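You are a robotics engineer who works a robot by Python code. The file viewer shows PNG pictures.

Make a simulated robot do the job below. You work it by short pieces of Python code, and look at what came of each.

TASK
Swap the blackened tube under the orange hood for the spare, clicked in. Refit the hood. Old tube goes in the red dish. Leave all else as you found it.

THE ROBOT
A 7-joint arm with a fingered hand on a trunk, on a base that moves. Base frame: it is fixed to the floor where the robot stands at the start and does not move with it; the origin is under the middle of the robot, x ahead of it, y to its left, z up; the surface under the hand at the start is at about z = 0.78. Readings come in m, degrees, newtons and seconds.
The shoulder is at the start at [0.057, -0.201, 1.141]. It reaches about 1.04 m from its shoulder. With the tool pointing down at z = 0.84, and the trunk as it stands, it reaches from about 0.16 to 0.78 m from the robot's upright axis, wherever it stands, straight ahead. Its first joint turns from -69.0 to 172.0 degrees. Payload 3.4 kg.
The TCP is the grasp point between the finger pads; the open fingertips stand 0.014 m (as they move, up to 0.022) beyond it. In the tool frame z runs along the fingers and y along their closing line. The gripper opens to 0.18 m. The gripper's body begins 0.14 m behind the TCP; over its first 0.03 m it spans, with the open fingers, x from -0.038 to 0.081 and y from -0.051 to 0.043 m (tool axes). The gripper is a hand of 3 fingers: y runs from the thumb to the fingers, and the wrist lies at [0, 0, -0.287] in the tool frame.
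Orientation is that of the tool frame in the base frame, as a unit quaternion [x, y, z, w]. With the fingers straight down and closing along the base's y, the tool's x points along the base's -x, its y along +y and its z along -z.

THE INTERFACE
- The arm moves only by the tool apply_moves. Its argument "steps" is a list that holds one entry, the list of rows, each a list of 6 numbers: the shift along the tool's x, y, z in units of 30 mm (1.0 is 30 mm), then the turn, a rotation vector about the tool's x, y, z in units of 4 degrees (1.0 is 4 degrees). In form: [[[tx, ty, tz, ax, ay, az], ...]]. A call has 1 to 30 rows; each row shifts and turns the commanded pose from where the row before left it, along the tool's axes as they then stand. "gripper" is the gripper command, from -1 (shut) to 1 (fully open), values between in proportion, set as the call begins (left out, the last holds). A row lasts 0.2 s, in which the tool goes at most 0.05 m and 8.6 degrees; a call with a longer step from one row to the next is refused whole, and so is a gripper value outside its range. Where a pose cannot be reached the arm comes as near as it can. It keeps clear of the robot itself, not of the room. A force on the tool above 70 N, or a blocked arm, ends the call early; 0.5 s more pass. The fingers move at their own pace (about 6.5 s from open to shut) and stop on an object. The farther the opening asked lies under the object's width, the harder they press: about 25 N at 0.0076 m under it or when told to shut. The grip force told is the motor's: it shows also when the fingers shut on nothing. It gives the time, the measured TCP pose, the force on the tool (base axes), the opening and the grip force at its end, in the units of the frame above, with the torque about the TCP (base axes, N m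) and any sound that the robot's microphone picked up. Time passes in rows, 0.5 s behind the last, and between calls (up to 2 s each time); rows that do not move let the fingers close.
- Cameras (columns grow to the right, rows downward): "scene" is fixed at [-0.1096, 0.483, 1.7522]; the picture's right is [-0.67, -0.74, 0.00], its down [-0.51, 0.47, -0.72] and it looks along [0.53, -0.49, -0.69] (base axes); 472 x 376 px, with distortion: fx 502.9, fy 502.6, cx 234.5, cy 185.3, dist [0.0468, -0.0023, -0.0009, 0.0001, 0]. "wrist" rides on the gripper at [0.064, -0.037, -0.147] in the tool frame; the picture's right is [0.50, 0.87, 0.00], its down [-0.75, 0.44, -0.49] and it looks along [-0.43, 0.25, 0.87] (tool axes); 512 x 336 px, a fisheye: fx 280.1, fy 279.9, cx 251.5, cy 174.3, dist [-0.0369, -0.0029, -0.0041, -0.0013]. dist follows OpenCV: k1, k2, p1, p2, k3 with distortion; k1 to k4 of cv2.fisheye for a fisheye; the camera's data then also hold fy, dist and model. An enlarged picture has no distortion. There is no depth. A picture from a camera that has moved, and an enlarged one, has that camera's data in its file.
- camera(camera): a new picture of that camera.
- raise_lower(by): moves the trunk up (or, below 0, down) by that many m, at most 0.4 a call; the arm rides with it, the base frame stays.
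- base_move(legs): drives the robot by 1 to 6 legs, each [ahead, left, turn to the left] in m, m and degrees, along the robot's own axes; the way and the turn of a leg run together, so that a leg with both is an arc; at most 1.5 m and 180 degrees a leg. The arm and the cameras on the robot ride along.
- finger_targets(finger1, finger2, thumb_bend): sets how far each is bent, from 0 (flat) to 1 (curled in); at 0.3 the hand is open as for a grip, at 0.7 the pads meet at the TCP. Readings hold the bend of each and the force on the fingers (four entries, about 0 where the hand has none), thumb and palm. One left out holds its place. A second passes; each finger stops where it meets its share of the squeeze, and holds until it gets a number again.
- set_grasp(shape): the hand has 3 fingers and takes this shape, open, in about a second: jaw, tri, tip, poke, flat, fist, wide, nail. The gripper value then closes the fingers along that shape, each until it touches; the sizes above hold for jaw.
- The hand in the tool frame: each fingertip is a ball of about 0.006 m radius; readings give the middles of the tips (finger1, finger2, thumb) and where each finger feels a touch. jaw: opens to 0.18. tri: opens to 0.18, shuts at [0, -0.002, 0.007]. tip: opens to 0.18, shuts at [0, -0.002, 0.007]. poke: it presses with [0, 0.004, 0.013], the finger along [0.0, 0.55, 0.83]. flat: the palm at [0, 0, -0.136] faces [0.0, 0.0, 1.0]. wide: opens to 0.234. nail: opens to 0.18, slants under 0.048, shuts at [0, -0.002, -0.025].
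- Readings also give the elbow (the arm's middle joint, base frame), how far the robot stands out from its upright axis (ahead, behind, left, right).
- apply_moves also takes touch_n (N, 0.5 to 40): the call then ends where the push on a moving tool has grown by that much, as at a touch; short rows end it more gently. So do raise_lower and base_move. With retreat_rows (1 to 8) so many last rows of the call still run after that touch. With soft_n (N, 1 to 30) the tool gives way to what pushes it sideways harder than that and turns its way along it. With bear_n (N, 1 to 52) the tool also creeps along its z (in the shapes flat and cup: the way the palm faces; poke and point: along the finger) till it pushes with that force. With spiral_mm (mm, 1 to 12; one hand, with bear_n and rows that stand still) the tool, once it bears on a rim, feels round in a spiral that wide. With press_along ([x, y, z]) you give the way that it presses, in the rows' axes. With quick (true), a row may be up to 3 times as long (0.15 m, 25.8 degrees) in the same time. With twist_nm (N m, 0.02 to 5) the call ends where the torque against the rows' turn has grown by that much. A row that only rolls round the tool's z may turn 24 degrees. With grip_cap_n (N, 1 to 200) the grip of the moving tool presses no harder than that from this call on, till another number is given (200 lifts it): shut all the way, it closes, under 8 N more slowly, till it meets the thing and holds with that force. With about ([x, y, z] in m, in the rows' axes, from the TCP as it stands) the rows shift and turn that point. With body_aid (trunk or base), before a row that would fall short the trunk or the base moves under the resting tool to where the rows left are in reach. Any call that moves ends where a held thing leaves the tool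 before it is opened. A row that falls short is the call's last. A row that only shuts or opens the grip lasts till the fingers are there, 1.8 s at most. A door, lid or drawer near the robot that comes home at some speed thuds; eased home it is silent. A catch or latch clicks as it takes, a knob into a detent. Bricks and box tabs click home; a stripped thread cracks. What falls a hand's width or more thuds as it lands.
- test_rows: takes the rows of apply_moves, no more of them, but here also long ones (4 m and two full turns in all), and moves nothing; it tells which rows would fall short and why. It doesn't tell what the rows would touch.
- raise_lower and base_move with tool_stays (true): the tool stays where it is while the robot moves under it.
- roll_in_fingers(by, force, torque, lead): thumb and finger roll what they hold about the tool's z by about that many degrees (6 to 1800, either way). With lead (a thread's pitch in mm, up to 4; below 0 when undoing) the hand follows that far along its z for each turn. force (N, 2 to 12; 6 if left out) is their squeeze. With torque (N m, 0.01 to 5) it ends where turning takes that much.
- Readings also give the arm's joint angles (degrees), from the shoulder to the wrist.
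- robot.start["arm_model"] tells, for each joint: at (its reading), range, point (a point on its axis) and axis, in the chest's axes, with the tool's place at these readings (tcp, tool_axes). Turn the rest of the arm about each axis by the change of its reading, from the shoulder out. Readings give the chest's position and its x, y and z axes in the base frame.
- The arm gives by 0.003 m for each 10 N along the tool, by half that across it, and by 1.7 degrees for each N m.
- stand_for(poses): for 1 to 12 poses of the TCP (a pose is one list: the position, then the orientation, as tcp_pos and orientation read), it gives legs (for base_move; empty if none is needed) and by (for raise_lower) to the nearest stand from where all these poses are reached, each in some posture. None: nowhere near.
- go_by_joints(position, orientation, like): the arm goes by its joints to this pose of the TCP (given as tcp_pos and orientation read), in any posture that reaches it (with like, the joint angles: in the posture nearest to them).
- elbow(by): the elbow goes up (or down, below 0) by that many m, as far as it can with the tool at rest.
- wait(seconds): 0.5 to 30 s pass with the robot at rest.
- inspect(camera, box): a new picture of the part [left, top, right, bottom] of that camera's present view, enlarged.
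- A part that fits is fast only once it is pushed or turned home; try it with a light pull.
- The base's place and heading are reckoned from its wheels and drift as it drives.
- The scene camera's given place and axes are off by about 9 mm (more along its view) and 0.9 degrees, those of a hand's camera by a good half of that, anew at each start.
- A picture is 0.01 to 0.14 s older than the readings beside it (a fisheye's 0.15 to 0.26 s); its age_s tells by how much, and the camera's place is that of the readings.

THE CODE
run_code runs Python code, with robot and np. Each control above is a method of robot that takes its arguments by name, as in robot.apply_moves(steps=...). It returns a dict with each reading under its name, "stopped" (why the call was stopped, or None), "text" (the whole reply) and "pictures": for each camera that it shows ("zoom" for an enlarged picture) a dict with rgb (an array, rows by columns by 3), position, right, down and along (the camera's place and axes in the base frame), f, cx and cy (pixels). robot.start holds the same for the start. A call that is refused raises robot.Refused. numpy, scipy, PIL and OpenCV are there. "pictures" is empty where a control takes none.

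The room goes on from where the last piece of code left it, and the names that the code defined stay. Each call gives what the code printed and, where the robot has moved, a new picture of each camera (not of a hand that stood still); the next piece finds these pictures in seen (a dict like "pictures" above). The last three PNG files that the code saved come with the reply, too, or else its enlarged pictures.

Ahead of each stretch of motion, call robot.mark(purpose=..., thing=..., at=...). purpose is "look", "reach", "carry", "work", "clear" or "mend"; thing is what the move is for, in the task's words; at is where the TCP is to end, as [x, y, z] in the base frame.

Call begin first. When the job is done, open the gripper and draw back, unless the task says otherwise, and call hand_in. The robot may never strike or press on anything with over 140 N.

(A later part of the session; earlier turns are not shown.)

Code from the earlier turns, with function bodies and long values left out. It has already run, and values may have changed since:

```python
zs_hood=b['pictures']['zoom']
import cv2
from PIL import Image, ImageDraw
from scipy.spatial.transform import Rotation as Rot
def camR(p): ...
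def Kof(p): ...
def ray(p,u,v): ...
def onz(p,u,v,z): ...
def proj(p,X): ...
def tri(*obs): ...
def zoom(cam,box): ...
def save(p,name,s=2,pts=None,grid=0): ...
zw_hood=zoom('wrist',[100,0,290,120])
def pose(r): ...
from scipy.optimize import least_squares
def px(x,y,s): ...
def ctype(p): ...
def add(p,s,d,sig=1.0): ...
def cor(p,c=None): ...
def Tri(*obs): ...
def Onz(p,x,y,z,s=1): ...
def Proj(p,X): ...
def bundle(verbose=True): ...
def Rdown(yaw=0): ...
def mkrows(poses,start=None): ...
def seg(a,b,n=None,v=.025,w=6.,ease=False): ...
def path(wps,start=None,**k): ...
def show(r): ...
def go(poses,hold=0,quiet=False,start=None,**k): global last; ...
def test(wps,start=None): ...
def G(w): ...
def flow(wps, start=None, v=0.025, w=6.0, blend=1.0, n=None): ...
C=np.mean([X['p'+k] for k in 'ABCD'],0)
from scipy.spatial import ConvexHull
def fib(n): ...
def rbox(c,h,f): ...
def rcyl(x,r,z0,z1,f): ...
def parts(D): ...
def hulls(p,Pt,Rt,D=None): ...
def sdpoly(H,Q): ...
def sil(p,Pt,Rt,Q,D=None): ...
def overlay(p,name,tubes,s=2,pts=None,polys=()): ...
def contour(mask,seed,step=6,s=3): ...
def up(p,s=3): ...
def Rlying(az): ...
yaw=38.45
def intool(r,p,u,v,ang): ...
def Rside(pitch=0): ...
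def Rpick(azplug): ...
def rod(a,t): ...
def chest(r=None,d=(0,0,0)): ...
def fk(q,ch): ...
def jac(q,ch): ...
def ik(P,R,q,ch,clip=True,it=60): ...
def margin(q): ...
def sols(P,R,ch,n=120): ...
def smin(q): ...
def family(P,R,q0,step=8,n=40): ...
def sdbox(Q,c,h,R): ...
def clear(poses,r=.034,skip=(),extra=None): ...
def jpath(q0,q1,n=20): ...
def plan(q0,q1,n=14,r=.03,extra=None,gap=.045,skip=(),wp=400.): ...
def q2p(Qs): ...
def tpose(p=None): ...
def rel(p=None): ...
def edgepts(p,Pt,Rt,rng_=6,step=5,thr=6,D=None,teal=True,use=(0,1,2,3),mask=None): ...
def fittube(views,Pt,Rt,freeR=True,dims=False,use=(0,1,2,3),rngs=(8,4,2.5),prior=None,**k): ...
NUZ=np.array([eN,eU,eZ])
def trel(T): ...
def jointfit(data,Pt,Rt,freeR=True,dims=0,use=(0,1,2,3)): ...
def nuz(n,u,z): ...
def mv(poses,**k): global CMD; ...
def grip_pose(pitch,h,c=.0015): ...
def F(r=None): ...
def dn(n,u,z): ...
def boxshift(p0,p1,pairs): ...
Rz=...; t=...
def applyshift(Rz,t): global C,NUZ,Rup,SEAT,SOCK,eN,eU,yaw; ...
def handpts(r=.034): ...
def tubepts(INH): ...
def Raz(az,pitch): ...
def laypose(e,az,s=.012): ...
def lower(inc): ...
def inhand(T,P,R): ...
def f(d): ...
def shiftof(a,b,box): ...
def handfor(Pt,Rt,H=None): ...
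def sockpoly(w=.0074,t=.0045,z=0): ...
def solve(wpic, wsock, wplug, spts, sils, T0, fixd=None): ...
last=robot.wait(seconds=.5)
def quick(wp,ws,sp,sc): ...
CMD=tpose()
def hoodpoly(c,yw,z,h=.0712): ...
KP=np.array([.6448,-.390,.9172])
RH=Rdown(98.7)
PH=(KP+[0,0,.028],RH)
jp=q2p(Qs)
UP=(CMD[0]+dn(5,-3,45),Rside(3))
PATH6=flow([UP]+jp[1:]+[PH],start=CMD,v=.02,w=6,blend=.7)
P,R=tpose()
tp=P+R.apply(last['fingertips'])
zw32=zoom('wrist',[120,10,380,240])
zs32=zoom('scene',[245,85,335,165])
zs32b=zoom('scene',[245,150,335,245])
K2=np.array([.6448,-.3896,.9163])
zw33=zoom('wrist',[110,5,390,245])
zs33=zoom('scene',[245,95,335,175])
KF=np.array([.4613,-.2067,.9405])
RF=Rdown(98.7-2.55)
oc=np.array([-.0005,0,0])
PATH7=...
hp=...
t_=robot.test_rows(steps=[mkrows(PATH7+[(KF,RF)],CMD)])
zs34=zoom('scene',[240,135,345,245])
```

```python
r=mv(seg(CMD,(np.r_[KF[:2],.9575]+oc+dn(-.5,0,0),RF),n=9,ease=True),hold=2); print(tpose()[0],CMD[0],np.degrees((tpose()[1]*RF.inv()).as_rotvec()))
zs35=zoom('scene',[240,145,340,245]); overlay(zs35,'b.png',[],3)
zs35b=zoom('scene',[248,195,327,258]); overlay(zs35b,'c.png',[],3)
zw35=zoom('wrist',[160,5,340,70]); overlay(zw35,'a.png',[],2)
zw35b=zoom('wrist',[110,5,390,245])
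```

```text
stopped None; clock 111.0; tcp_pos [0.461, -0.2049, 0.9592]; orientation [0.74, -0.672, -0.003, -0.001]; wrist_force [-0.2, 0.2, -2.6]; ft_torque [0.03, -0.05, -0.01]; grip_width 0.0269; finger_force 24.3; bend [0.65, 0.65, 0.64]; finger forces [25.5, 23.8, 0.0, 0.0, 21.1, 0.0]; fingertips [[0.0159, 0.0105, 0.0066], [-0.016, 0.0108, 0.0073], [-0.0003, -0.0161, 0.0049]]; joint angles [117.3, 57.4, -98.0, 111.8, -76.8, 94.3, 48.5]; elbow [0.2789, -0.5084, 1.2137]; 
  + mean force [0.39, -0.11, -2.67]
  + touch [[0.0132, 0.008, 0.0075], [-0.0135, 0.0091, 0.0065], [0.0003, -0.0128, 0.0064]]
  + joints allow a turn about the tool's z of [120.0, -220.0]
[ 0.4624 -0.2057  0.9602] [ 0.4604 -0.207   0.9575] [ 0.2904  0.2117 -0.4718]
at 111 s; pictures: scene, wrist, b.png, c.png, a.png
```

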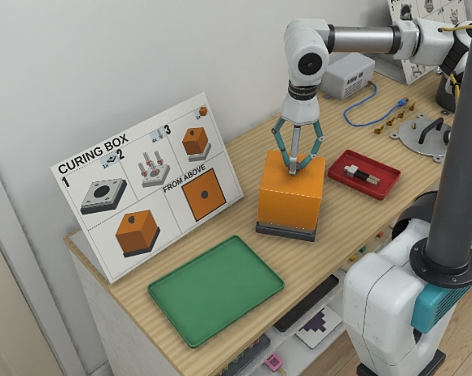

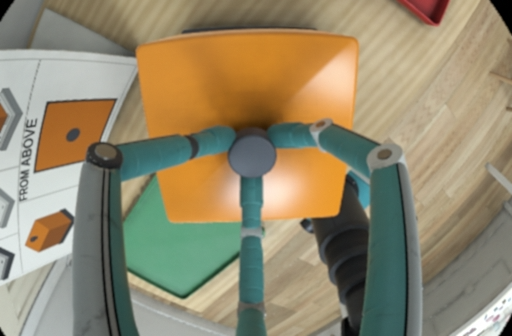

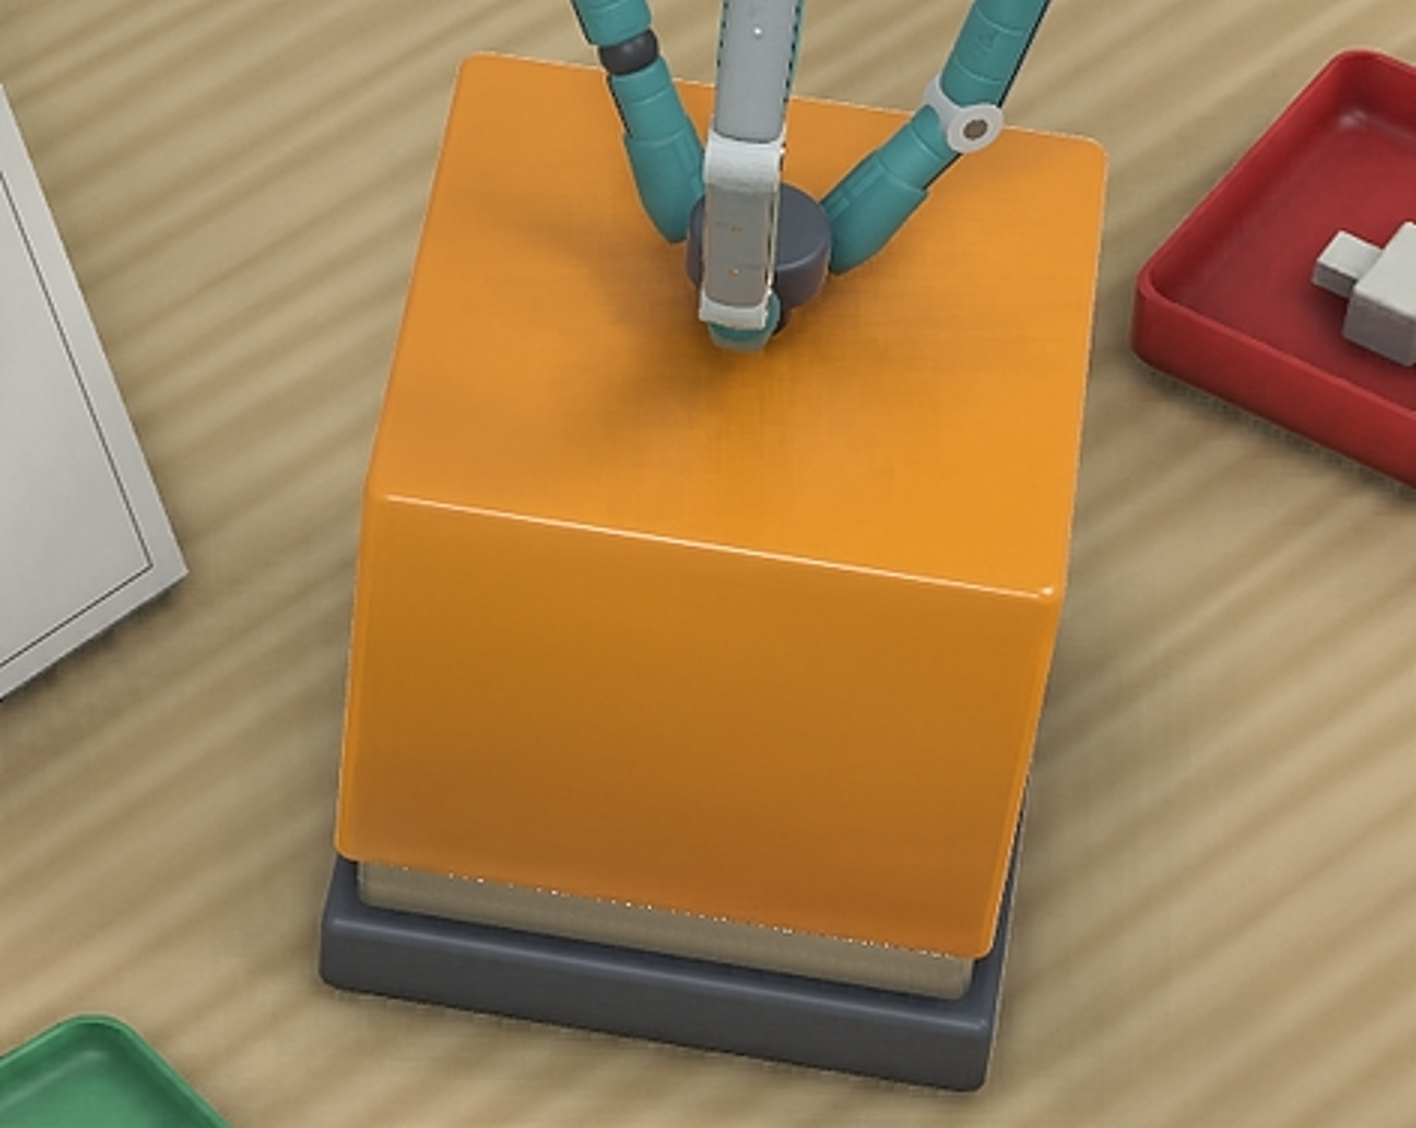

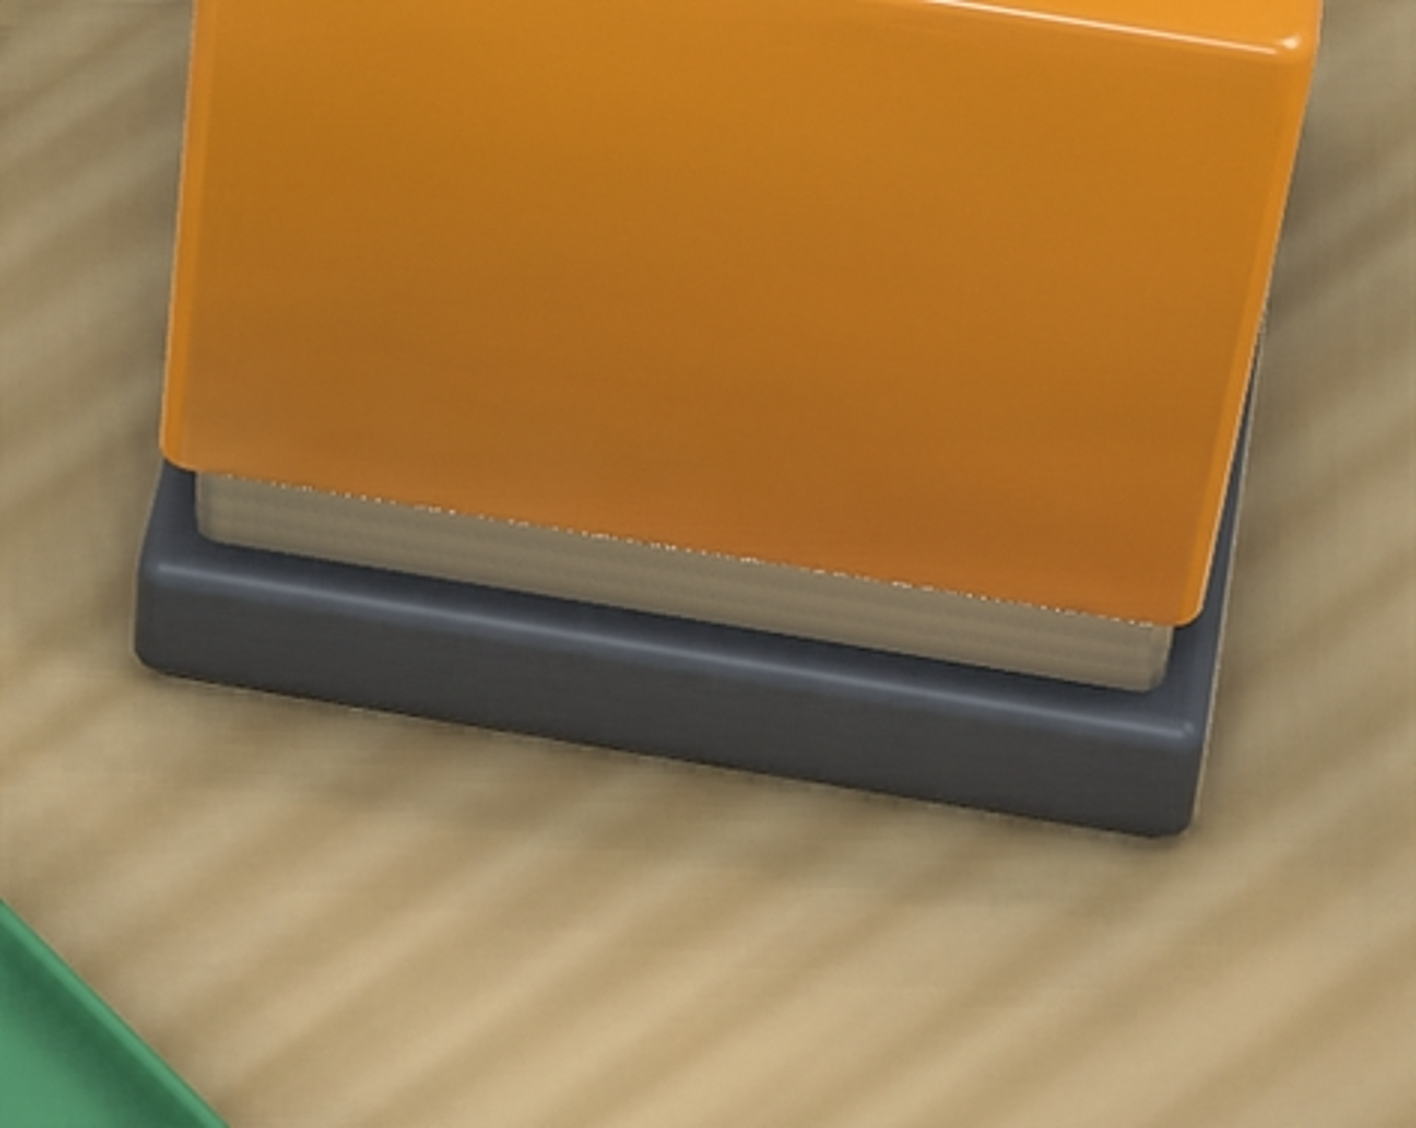

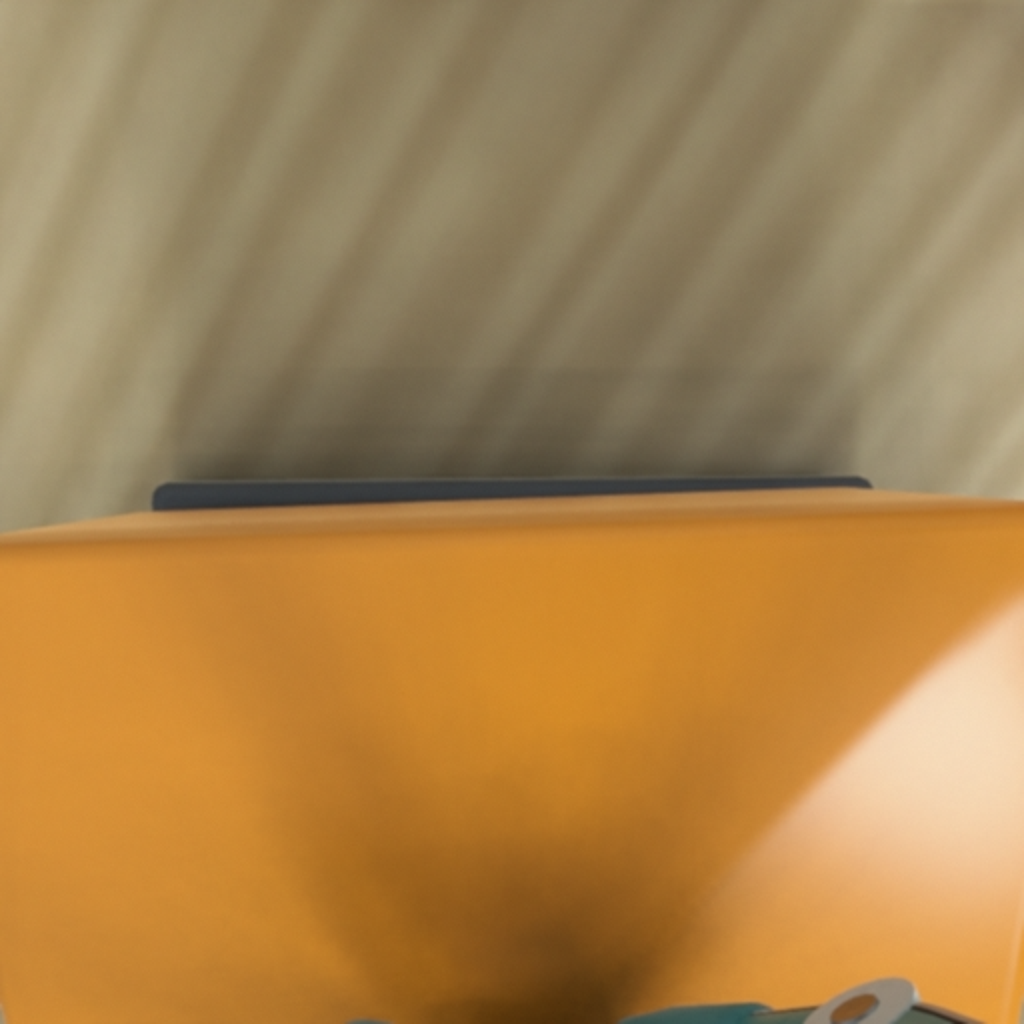

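```python
def prism(h,z0,z1,fv,ft,fb=0):
    out=[]
    prof=[(ft*(1-np.cos(t)),z1-ft+ft*np.sin(t)) for t in np.linspace(0,np.pi/2,7)]+[(fb*(1-np.cos(t)),z0+fb-fb*np.sin(t)) for t in np.linspace(0,np.pi/2,4 if fb else 1)]
    for ins,z in prof:
        for k,(a,b) in enumerate(((1,1),(-1,1),(-1,-1),(1,-1))):
            t=np.linspace(0,np.pi/2,7)+k*np.pi/2; q=max(fv-ins,0); c=h-ins-q
            out.append(np.c_[a*c+q*np.cos(t),b*c+q*np.sin(t),np.full(7,z)])
    return np.vstack(out)
def hull1(p,V): q=Proj(p,V); return q[ConvexHull(q).vertices]
def orange_edge(p,H,tol=6):
    I=up(p); m=((I[...,0]-I[...,2])/np.maximum(I[...,0],1)>.52)&(I[...,1]/np.maximum(I[...,0],1)<.76)&(I[...,1]/np.maximum(I[...,0],1)>.42)&(I[...,0]>105)
    cs=cv2.findContours(m.astype(np.uint8),cv2.RETR_EXTERNAL,cv2.CHAIN_APPROX_NONE)[0]; Q=(np.vstack([c[:,0] for c in cs if len(c)>200])[::10]+.5)/3-.5
    return Q[np.abs(sdpoly(H,Q))<tol]
def Rz_(a): return Rot.from_euler('z',a,degrees=True)
# seated hood at the start: size and pose
V=Rz_(38.3).apply(prism(.072,0,.115,.004,.004))+[.4626,-.2018,.8015]
Q0=orange_edge(zs_hood,hull1(zs_hood,V),3);Q1=orange_edge(zw_hood,hull1(zw_hood,V),8)
def f0(x):
    V=Rz_(38.3+x[3]).apply(prism(.072+x[4]*1e-3,0,.115+x[5]*1e-3,.004,.004))+np.array([.4626,-.2018,.8015])+x[:3]*1e-3
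    return np.r_[sdpoly(hull1(zs_hood,V),Q0)/.3,sdpoly(hull1(zw_hood,V),Q1)/2]
s=least_squares(f0,np.zeros(6),loss='cauchy'); x0=s.x; print(x0,np.median(np.abs(s.fun)))
HV=prism(.072+x0[4]*1e-3,0,.115+x0[5]*1e-3,.004,.004)
GOAL=(Rz.apply(np.array([.4626,-.2018,.8015])+x0[:3]*1e-3)+t,Rz*Rz_(38.3+x0[3])); print(GOAL[0],38.3+x0[3]-2.58,'plate',C,yaw)
BV=Rz_(yaw).apply(prism(.075,.779,.8015,.004,.003,.002))+np.r_[GOAL[0][:2],0]
Qb=np.array([px(*v,2) for v in [(180,482),(400,480),(650,478),(850,477),(152,503),(872,487)]])
V=GOAL[1].apply(HV)+GOAL[0]+[0,0,.018]
Q2=orange_edge(zs35,hull1(zs35,V),5);Q3=orange_edge(zw35b,hull1(zw35b,V),9);Q4=np.array([px(*v,2) for v in [(180,510),(400,503),(650,495),(850,490)]])
def f1(x,sep=False):
    V=(Rot.from_rotvec(np.radians(x[3:6])@NUZ)*GOAL[1]).apply(HV)+GOAL[0]+dn(*x[:3]); d=dn(*x[6:9])
    r=[sdpoly(hull1(zs35,V),Q2)/.4,sdpoly(hull1(zw35b,V-d),Q3)/1.5,sdpoly(hull1(zw35,V-d),Q4)/.3,sdpoly(hull1(zw35,BV-d),Qb)/.3,x[6:9]/1.]
    return r if sep else np.concatenate(r)
s=least_squares(f1,np.array([0,0,18.,0,0,0,0,0,0]),loss='soft_l1'); s=least_squares(f1,s.x,loss='cauchy',f_scale=2); xh=s.x; print('rim centre NUZ',xh[:3],'rot',xh[3:6],'hand off',xh[6:],[round(float(np.median(np.abs(a))),2) for a in f1(xh,True)])
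V=(Rot.from_rotvec(np.radians(xh[3:6])@NUZ)*GOAL[1]).apply(HV)+GOAL[0]+dn(*xh[:3])
def drawh(p,name,Vs,s=2,pts=None):
    overlay(p,name,[],s,pts); im=Image.open(name); d=ImageDraw.Draw(im)
    for V in Vs:
        H=hull1(p,V);H=(np.vstack([H,H[:1]])+.5)*s-.5; d.line([tuple(x) for x in H],fill=(0,0,255))
    im.save(name)
drawh(zs35,'a.png',[V,BV],2);drawh(zw35b,'b.png',[V-dn(*xh[6:]),BV-dn(*xh[6:])],2)
```

```text
[ 0.6059 -0.4786  2.0857  0.2108  0.4812 -2.6283] 0.233415942504112
[ 0.4619 -0.2071  0.8036] 35.93084571835021 plate [ 0.4617 -0.2066  0.8163] 35.87074862520975
rim centre NUZ [ 2.297   1.3388 19.3579] rot [-0.8903 -1.4885  1.3487] hand off [-1.2841 -0.1471  0.3903] [0.78, 0.61, 4.36, 0.44, 0.39]
at 111 s; pictures: a.png, b.png
```

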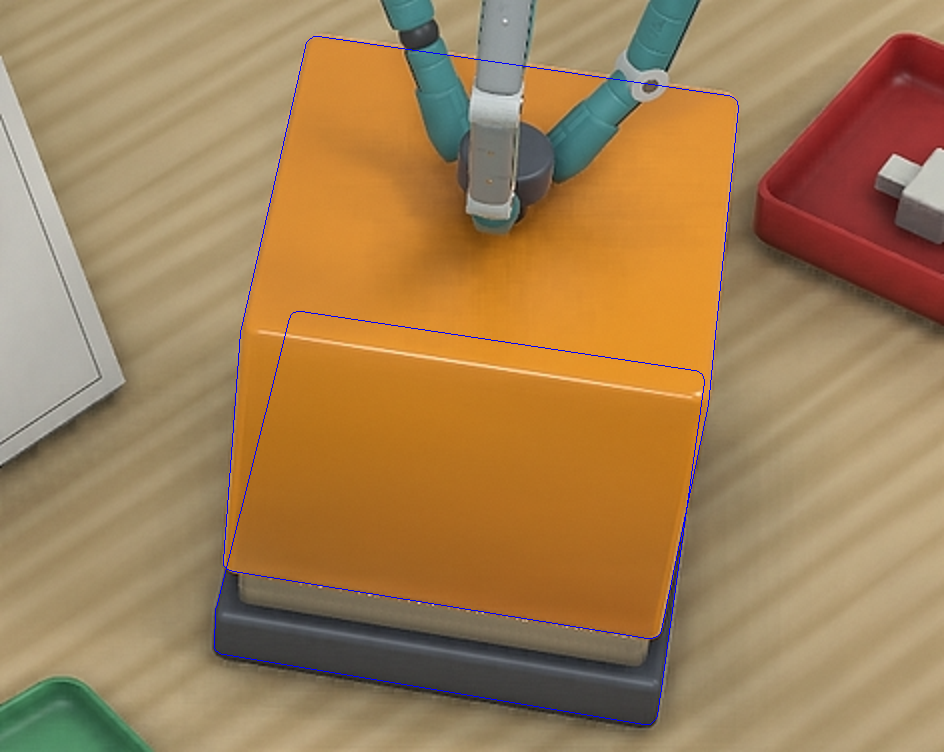

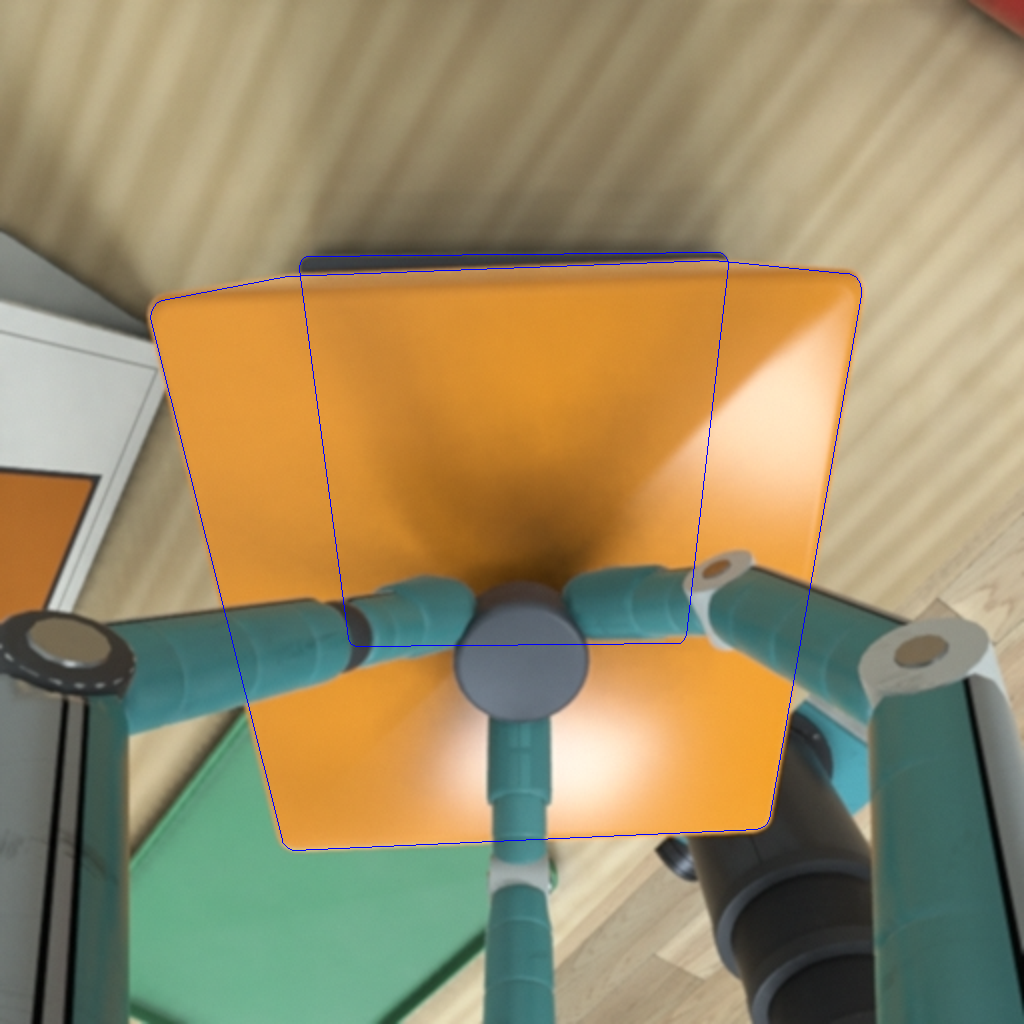

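```python
def hoodcorr(x,dz,g=1.):
    rim=GOAL[0]+dn(*x[:3]); Rc=Rot.from_rotvec(-g*np.radians(x[3:6])@NUZ); arm=tpose()[0]-rim
    return CMD[0]+(Rc.apply(arm)-arm)+dn(-g*x[0],-g*x[1],-dz),Rc*CMD[1]
xx=xh.copy(); xx[0]=2.1; xx[1]=1.5
tg=hoodcorr(xx,4); print(NUZ@(tg[0]-CMD[0])*1e3)
r=mv(seg(CMD,tg,n=3),hold=2); print(tpose()[0])
zs36=zoom('scene',[240,145,340,245]); zw36=zoom('wrist',[160,5,340,70]); zw36b=zoom('wrist',[110,5,390,245]); zs36b=zoom('scene',[248,195,327,258])
overlay(zw36,'a.png',[],2); overlay(zs36b,'c.png',[],3)
```

```text
[ 1.4265 -3.6547 -4.05  ]
stopped None; clock 112.2; tcp_pos [0.4647, -0.2084, 0.9555]; orientation [0.735, -0.678, -0.012, 0.008]; wrist_force [-0.8, -0.4, -3.9]; ft_torque [-0.01, 0.0, 0.01]; grip_width 0.0269; finger_force 25.0; bend [0.65, 0.65, 0.64]; finger forces [25.6, 23.7, 0.1, 0.0, 21.1, 0.0]; fingertips [[0.0152, 0.0099, 0.0072], [-0.016, 0.0108, 0.0073], [-0.0003, -0.0161, 0.0049]]; joint angles [116.6, 56.8, -98.4, 110.0, -76.3, 94.8, 48.2]; elbow [0.2839, -0.5068, 1.213]; 
  + mean force [0.1, -0.42, -2.44]
  + touch [[0.0127, 0.0079, 0.0065], [-0.0131, 0.0082, 0.0065], [-0.0008, -0.0127, 0.0062]]
  + joints allow a turn about the tool's z of [120.0, -220.0]
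[ 0.4652 -0.2075  0.9555]
at 112 s; pictures: scene, wrist, a.png, c.png
```

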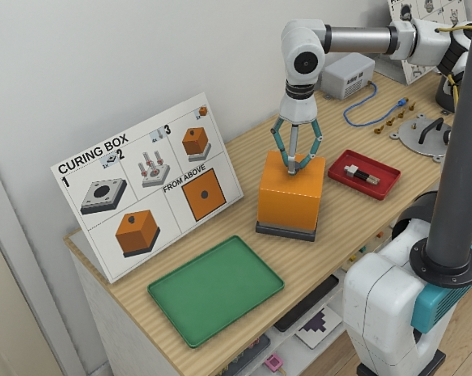

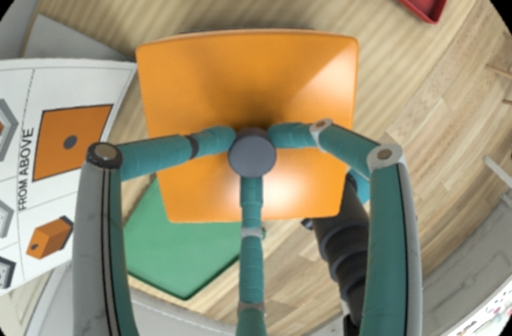

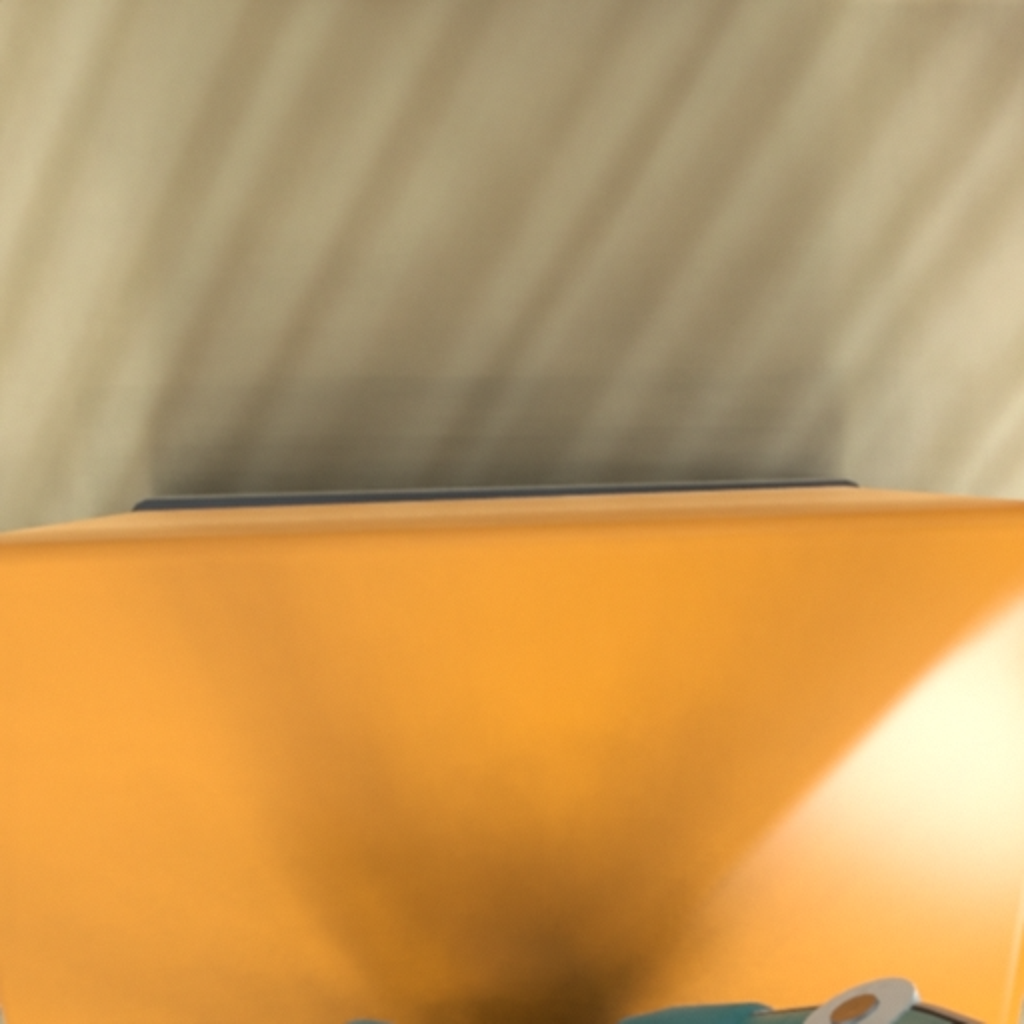

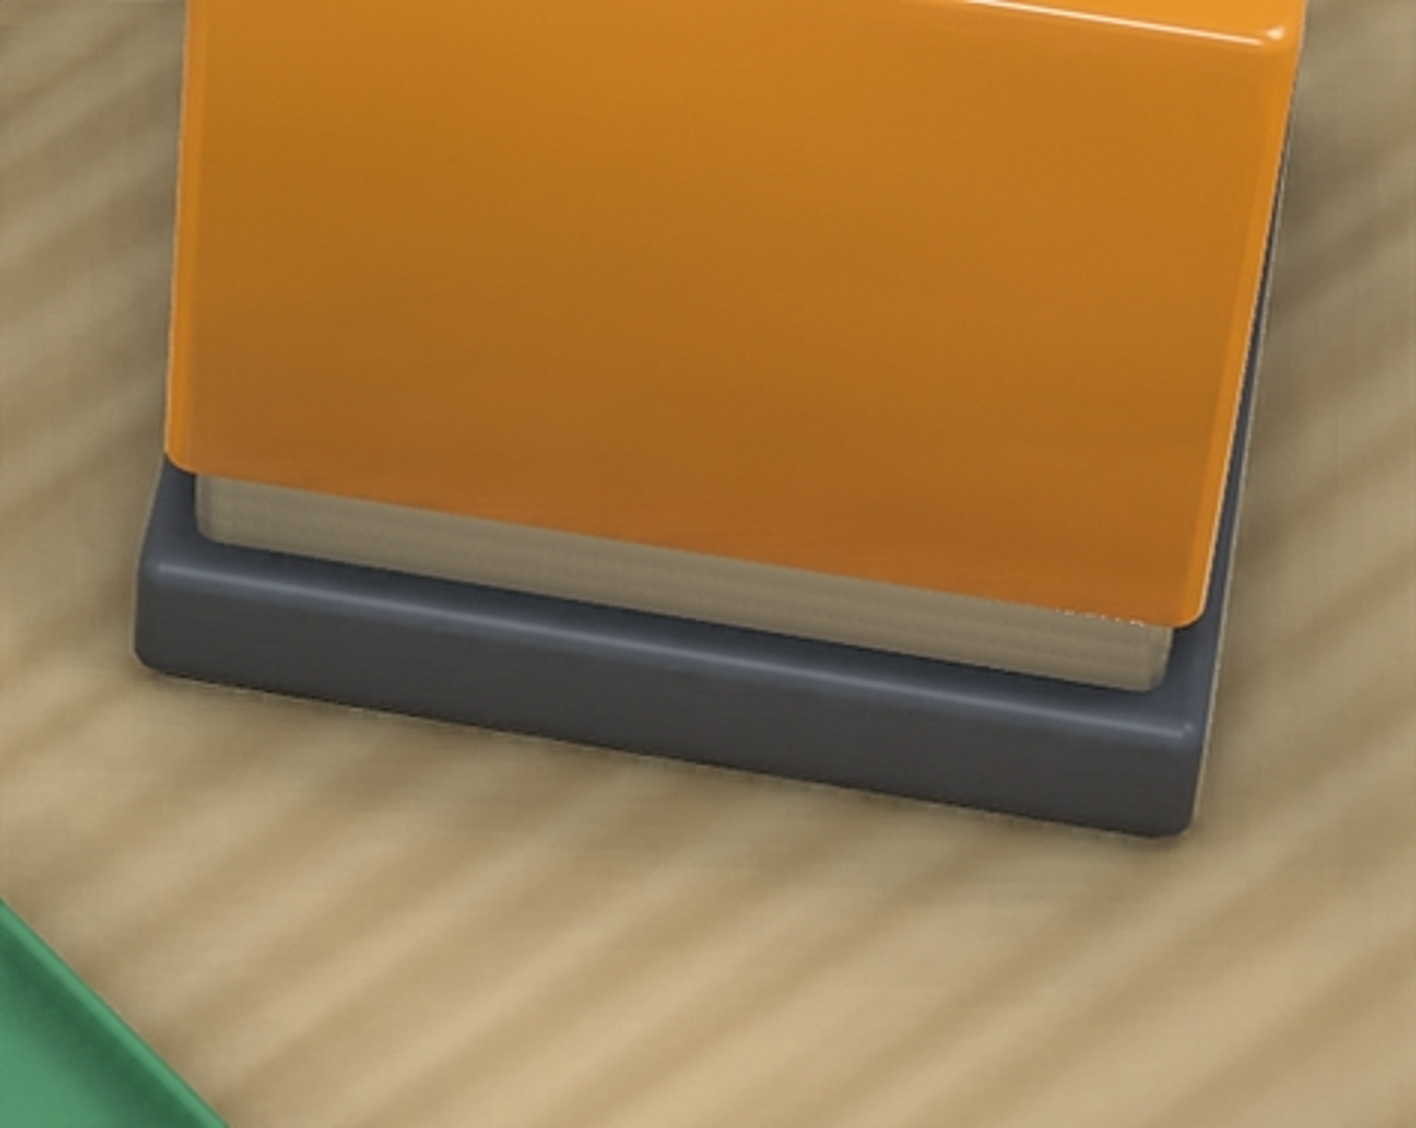

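```python
print(CMD[0], CMD[1].as_quat())
print(tpose()[0], tpose()[1].as_quat())
print(GOAL[0], GOAL[1].as_quat())
z1=zoom('wrist',[160,5,340,70]); z2=zoom('scene',[240,145,340,260])
```

```text
[ 0.4637 -0.2091  0.9535] [ 0.736  -0.6768 -0.0103  0.0111]
[ 0.4652 -0.2075  0.9555] [ 0.7359 -0.6769 -0.0118  0.0081]
[ 0.4619 -0.2071  0.8036] [0.     0.     0.3084 0.9512]
at 112 s; pictures: 281_zoom.png, 282_zoom.png
```

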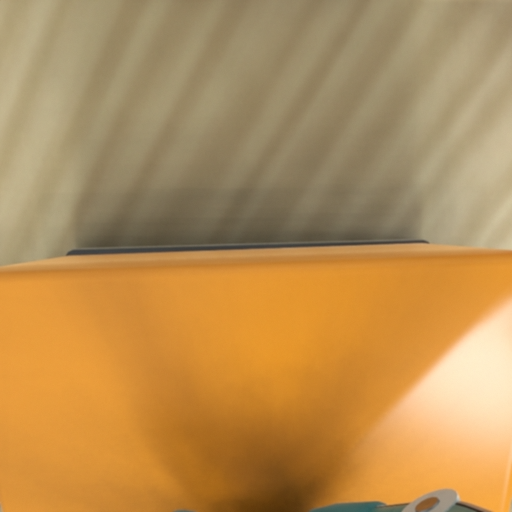

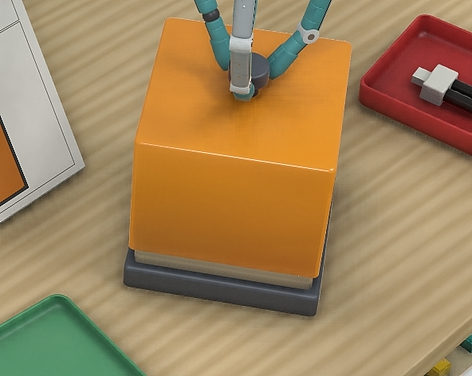

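```python
tgt=(CMD[0]+dn(0,.3,-18),CMD[1])
robot.mark(purpose='carry',thing='orange hood',at=[float(x) for x in CMD[0]+dn(0,.3,-15)])
r=mv(seg(CMD,tgt,n=9),touch_n=5,hold=2)
print(r['text']); F()
z1=zoom('wrist',[160,5,340,70]); z2=zoom('scene',[240,145,340,260])
```

```text
stopped stopped in row 11: the force on the tool changed by as much as was asked; the commanded pose now lies on the row's line, as far along as the tool got; clock 114.8; tcp_pos [0.4643, -0.2079, 0.9406]; orientation [0.735, -0.678, -0.012, 0.008]; wrist_force [-0.3, 0.9, -1.1]; ft_torque [0.01, -0.03, 0.04]; grip_width 0.0269; finger_force 24.8; bend [0.65, 0.65, 0.64]; finger forces [25.3, 24.4, 0.0, 0.0, 21.1, 0.0]; fingertips [[0.0152, 0.0099, 0.0072], [-0.016, 0.0108, 0.0073], [0.0003, -0.016, 0.0058]]; joint angles [115.1, 57.1, -98.8, 110.7, -77.7, 93.5, 48.3]; elbow [0.2815, -0.5069, 1.2074]; 
  + mean force [-0.46, 0.82, 2.94]
  + touch [[0.0135, 0.0075, 0.0068], [-0.0132, 0.0088, 0.0067], [0.0007, -0.0139, 0.0064]]
  + joints allow a turn about the tool's z of [120.0, -220.0]
  + stopped in row 11 the force on the tool changed by as much as was asked; the commanded pose now lies on the row's line, as far along as the tool got
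clock: 114.8
tcp_pos: [0.4643, -0.2079, 0.9406]
orientation: [0.735, -0.678, -0.012, 0.008]
wrist_force: [-0.3, 0.9, -1.1]
mean force: [-0.46, 0.82, 2.94]
ft_torque: [0.01, -0.03, 0.04]
grip_width: 0.0269
finger_force: 24.8
shape: jaw
bend: [0.65, 0.65, 0.64]
finger forces: [25.3, 24.4, 0.0, 0.0, 21.1, 0.0]
fingertips: [[0.0152, 0.0099, 0.0072], [-0.016, 0.0108, 0.0073], [0.0003, -0.016, 0.0058]]
touch: [[0.0135, 0.0075, 0.0068], [-0.0132, 0.0088, 0.0067], [0.0007, -0.0139, 0.0064]]
joint angles: [115.1, 57.1, -98.8, 110.7, -77.7, 93.5, 48.3]
elbow: [0.2815, -0.5069, 1.2074]
joints allow a turn about the tool's z of: [120.0, -220.0]
trunk travel left (down, up): [-0.248, 0.294]
robot x, y, heading: [0.002, -0.0009, -0.1]
stands out: [0.574, 0.255, 0.238, 0.588]
chest position: [0.0414, -0.0045, 1.142]
chest axes: [[0.9916, 0.0006, -0.129], [0.0, 1.0, 0.0045], [0.129, -0.0045, 0.9916]]
stopped in row 11: the force on the tool changed by as much as was asked; the commanded pose now lies on the row's line, as far along as the tool got
F NUZ end [ 0.3  0.9 -1.1] mean [0.1 0.9 2.9] M [-0.01 -0.03  0.04]
at 115 s; pictures: scene, wrist, 285_zoom.png, 286_zoom.png
```

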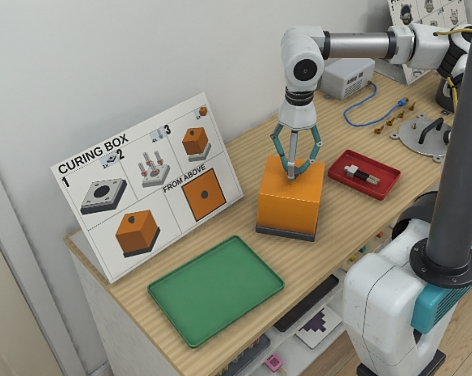

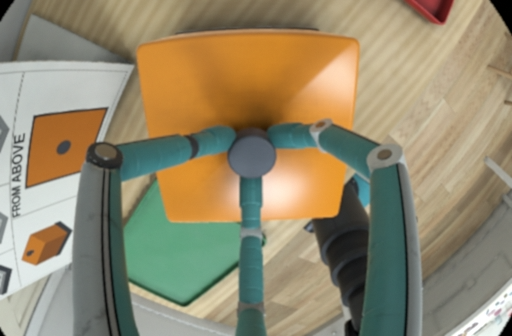

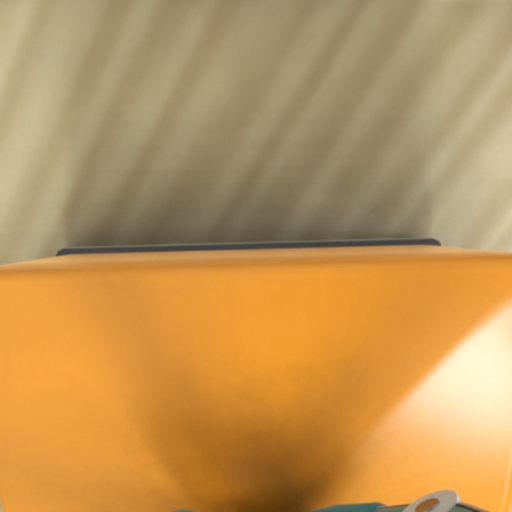

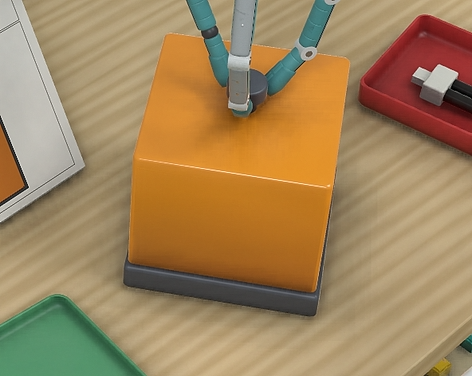

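```python
up=CMD[0]+np.array([0,0,.11])
robot.mark(purpose='clear',thing='orange hood',at=[float(x) for x in up])
r=mv([CMD],hold=2,gripper=G(.05)); F()
free = r['grip_width']>.04 and max(r['finger forces'])<1
print('free',free)
if free:
    r=mv(seg(CMD,(up,CMD[1]),n=7,ease=True)); F()
z2=zoom('scene',[240,145,340,260]); z3=zoom('scene',[320,140,410,210])
```

```text
stopped None; clock 117.5; tcp_pos [0.4639, -0.2081, 0.9382]; orientation [0.735, -0.678, -0.012, 0.008]; wrist_force [0.1, -0.2, -0.2]; ft_torque [0.0, -0.01, -0.01]; grip_width 0.0499; finger_force 0.0; bend [0.59, 0.59, 0.59]; finger forces [0.1, 0.1, 0.0, 0.0, 0.0, 0.0]; fingertips [[0.0269, 0.0163, 0.0079], [-0.0273, 0.0161, 0.0072], [-0.0005, -0.0314, 0.0066]]; joint angles [115.0, 57.2, -98.8, 110.8, -77.8, 93.3, 48.4]; elbow [0.2831, -0.5098, 1.2079]; 
  + mean force [0.2, 0.05, 0.2]
  + joints allow a turn about the tool's z of [120.0, -220.0]
F NUZ end [-0.  -0.2 -0.2] mean [ 0.2 -0.1  0.2] M [-0.01 -0.01 -0.01]
free True
stopped None; clock 119.5; tcp_pos [0.4631, -0.2071, 1.0512]; orientation [0.735, -0.678, -0.012, 0.008]; wrist_force [-0.7, 0.3, -0.4]; ft_torque [0.03, 0.0, -0.01]; grip_width 0.0499; finger_force 0.0; bend [0.59, 0.59, 0.59]; finger forces [0.0, 0.1, 0.1, 0.1, 0.1, 0.0]; fingertips [[0.0269, 0.0163, 0.0079], [-0.0273, 0.0161, 0.0072], [-0.0005, -0.0314, 0.0066]]; joint angles [123.7, 54.2, -94.0, 104.4, -69.4, 103.8, 47.4]; elbow [0.2826, -0.4946, 1.2478]; 
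  + joints allow a turn about the tool's z of [130.0, -220.0]
F NUZ end [-0.4  0.7 -0.4] mean [-0.4  0.7 -0.4] M [ 0.02 -0.02 -0.01]
at 119 s; pictures: scene, wrist, 290_zoom.png, 291_zoom.png
```

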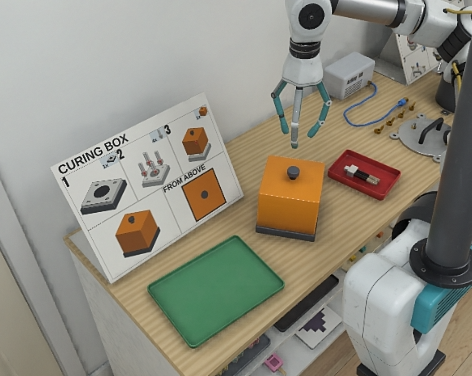

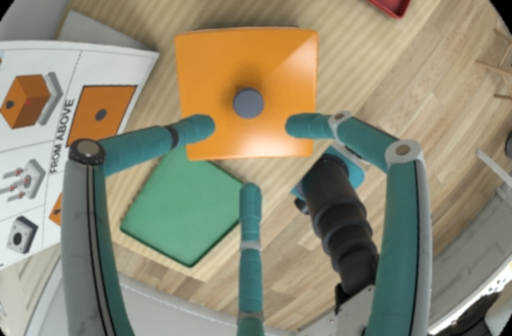

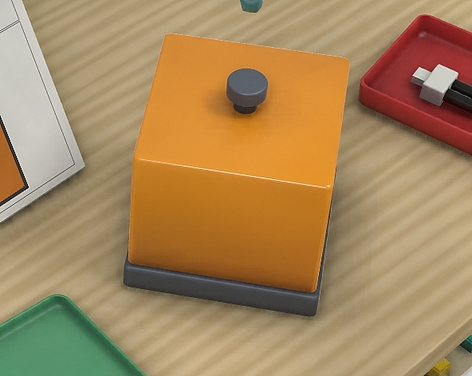

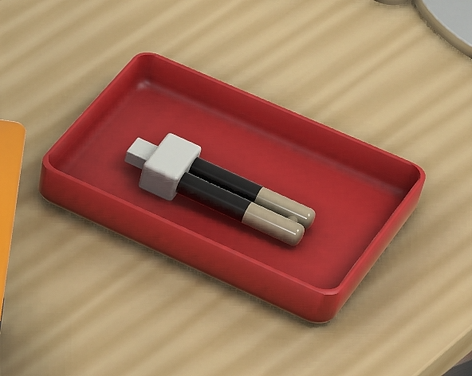

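```python
from PIL import Image
a=np.array(robot.start['pictures']['scene']['rgb']); b=np.array(seen['scene']['rgb'])
Image.fromarray(np.hstack([a,b]).astype(np.uint8)).resize((1888,752),Image.LANCZOS).save('cmp.png')
zz=zoom('scene',[240,145,340,245])
Image.fromarray(np.hstack([np.array(zs_hood['rgb']),np.array(zz['rgb'])]).astype(np.uint8)).save('cmp2.png')
```

```text
at 119 s; pictures: cmp.png, cmp2.png
```

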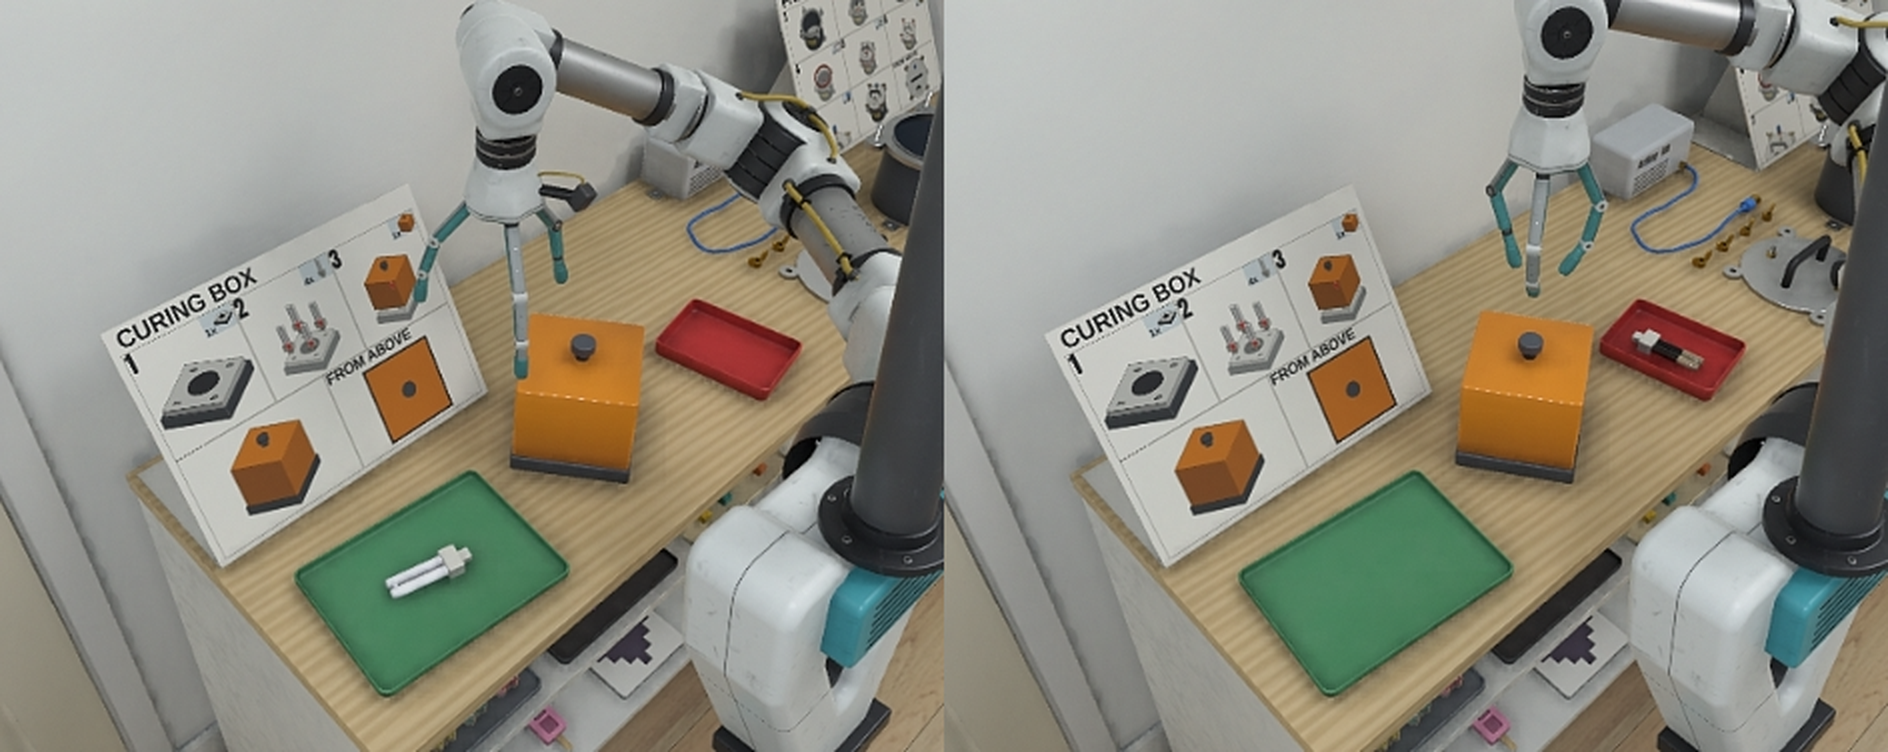

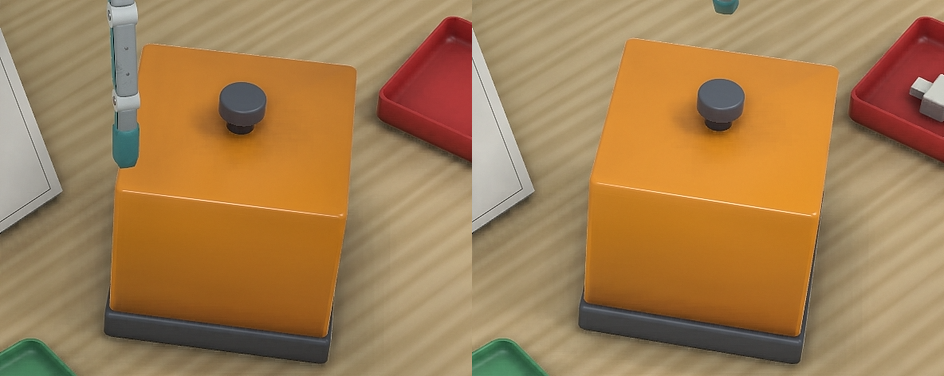

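Request:
hand_in()

```text
Handed in.
```

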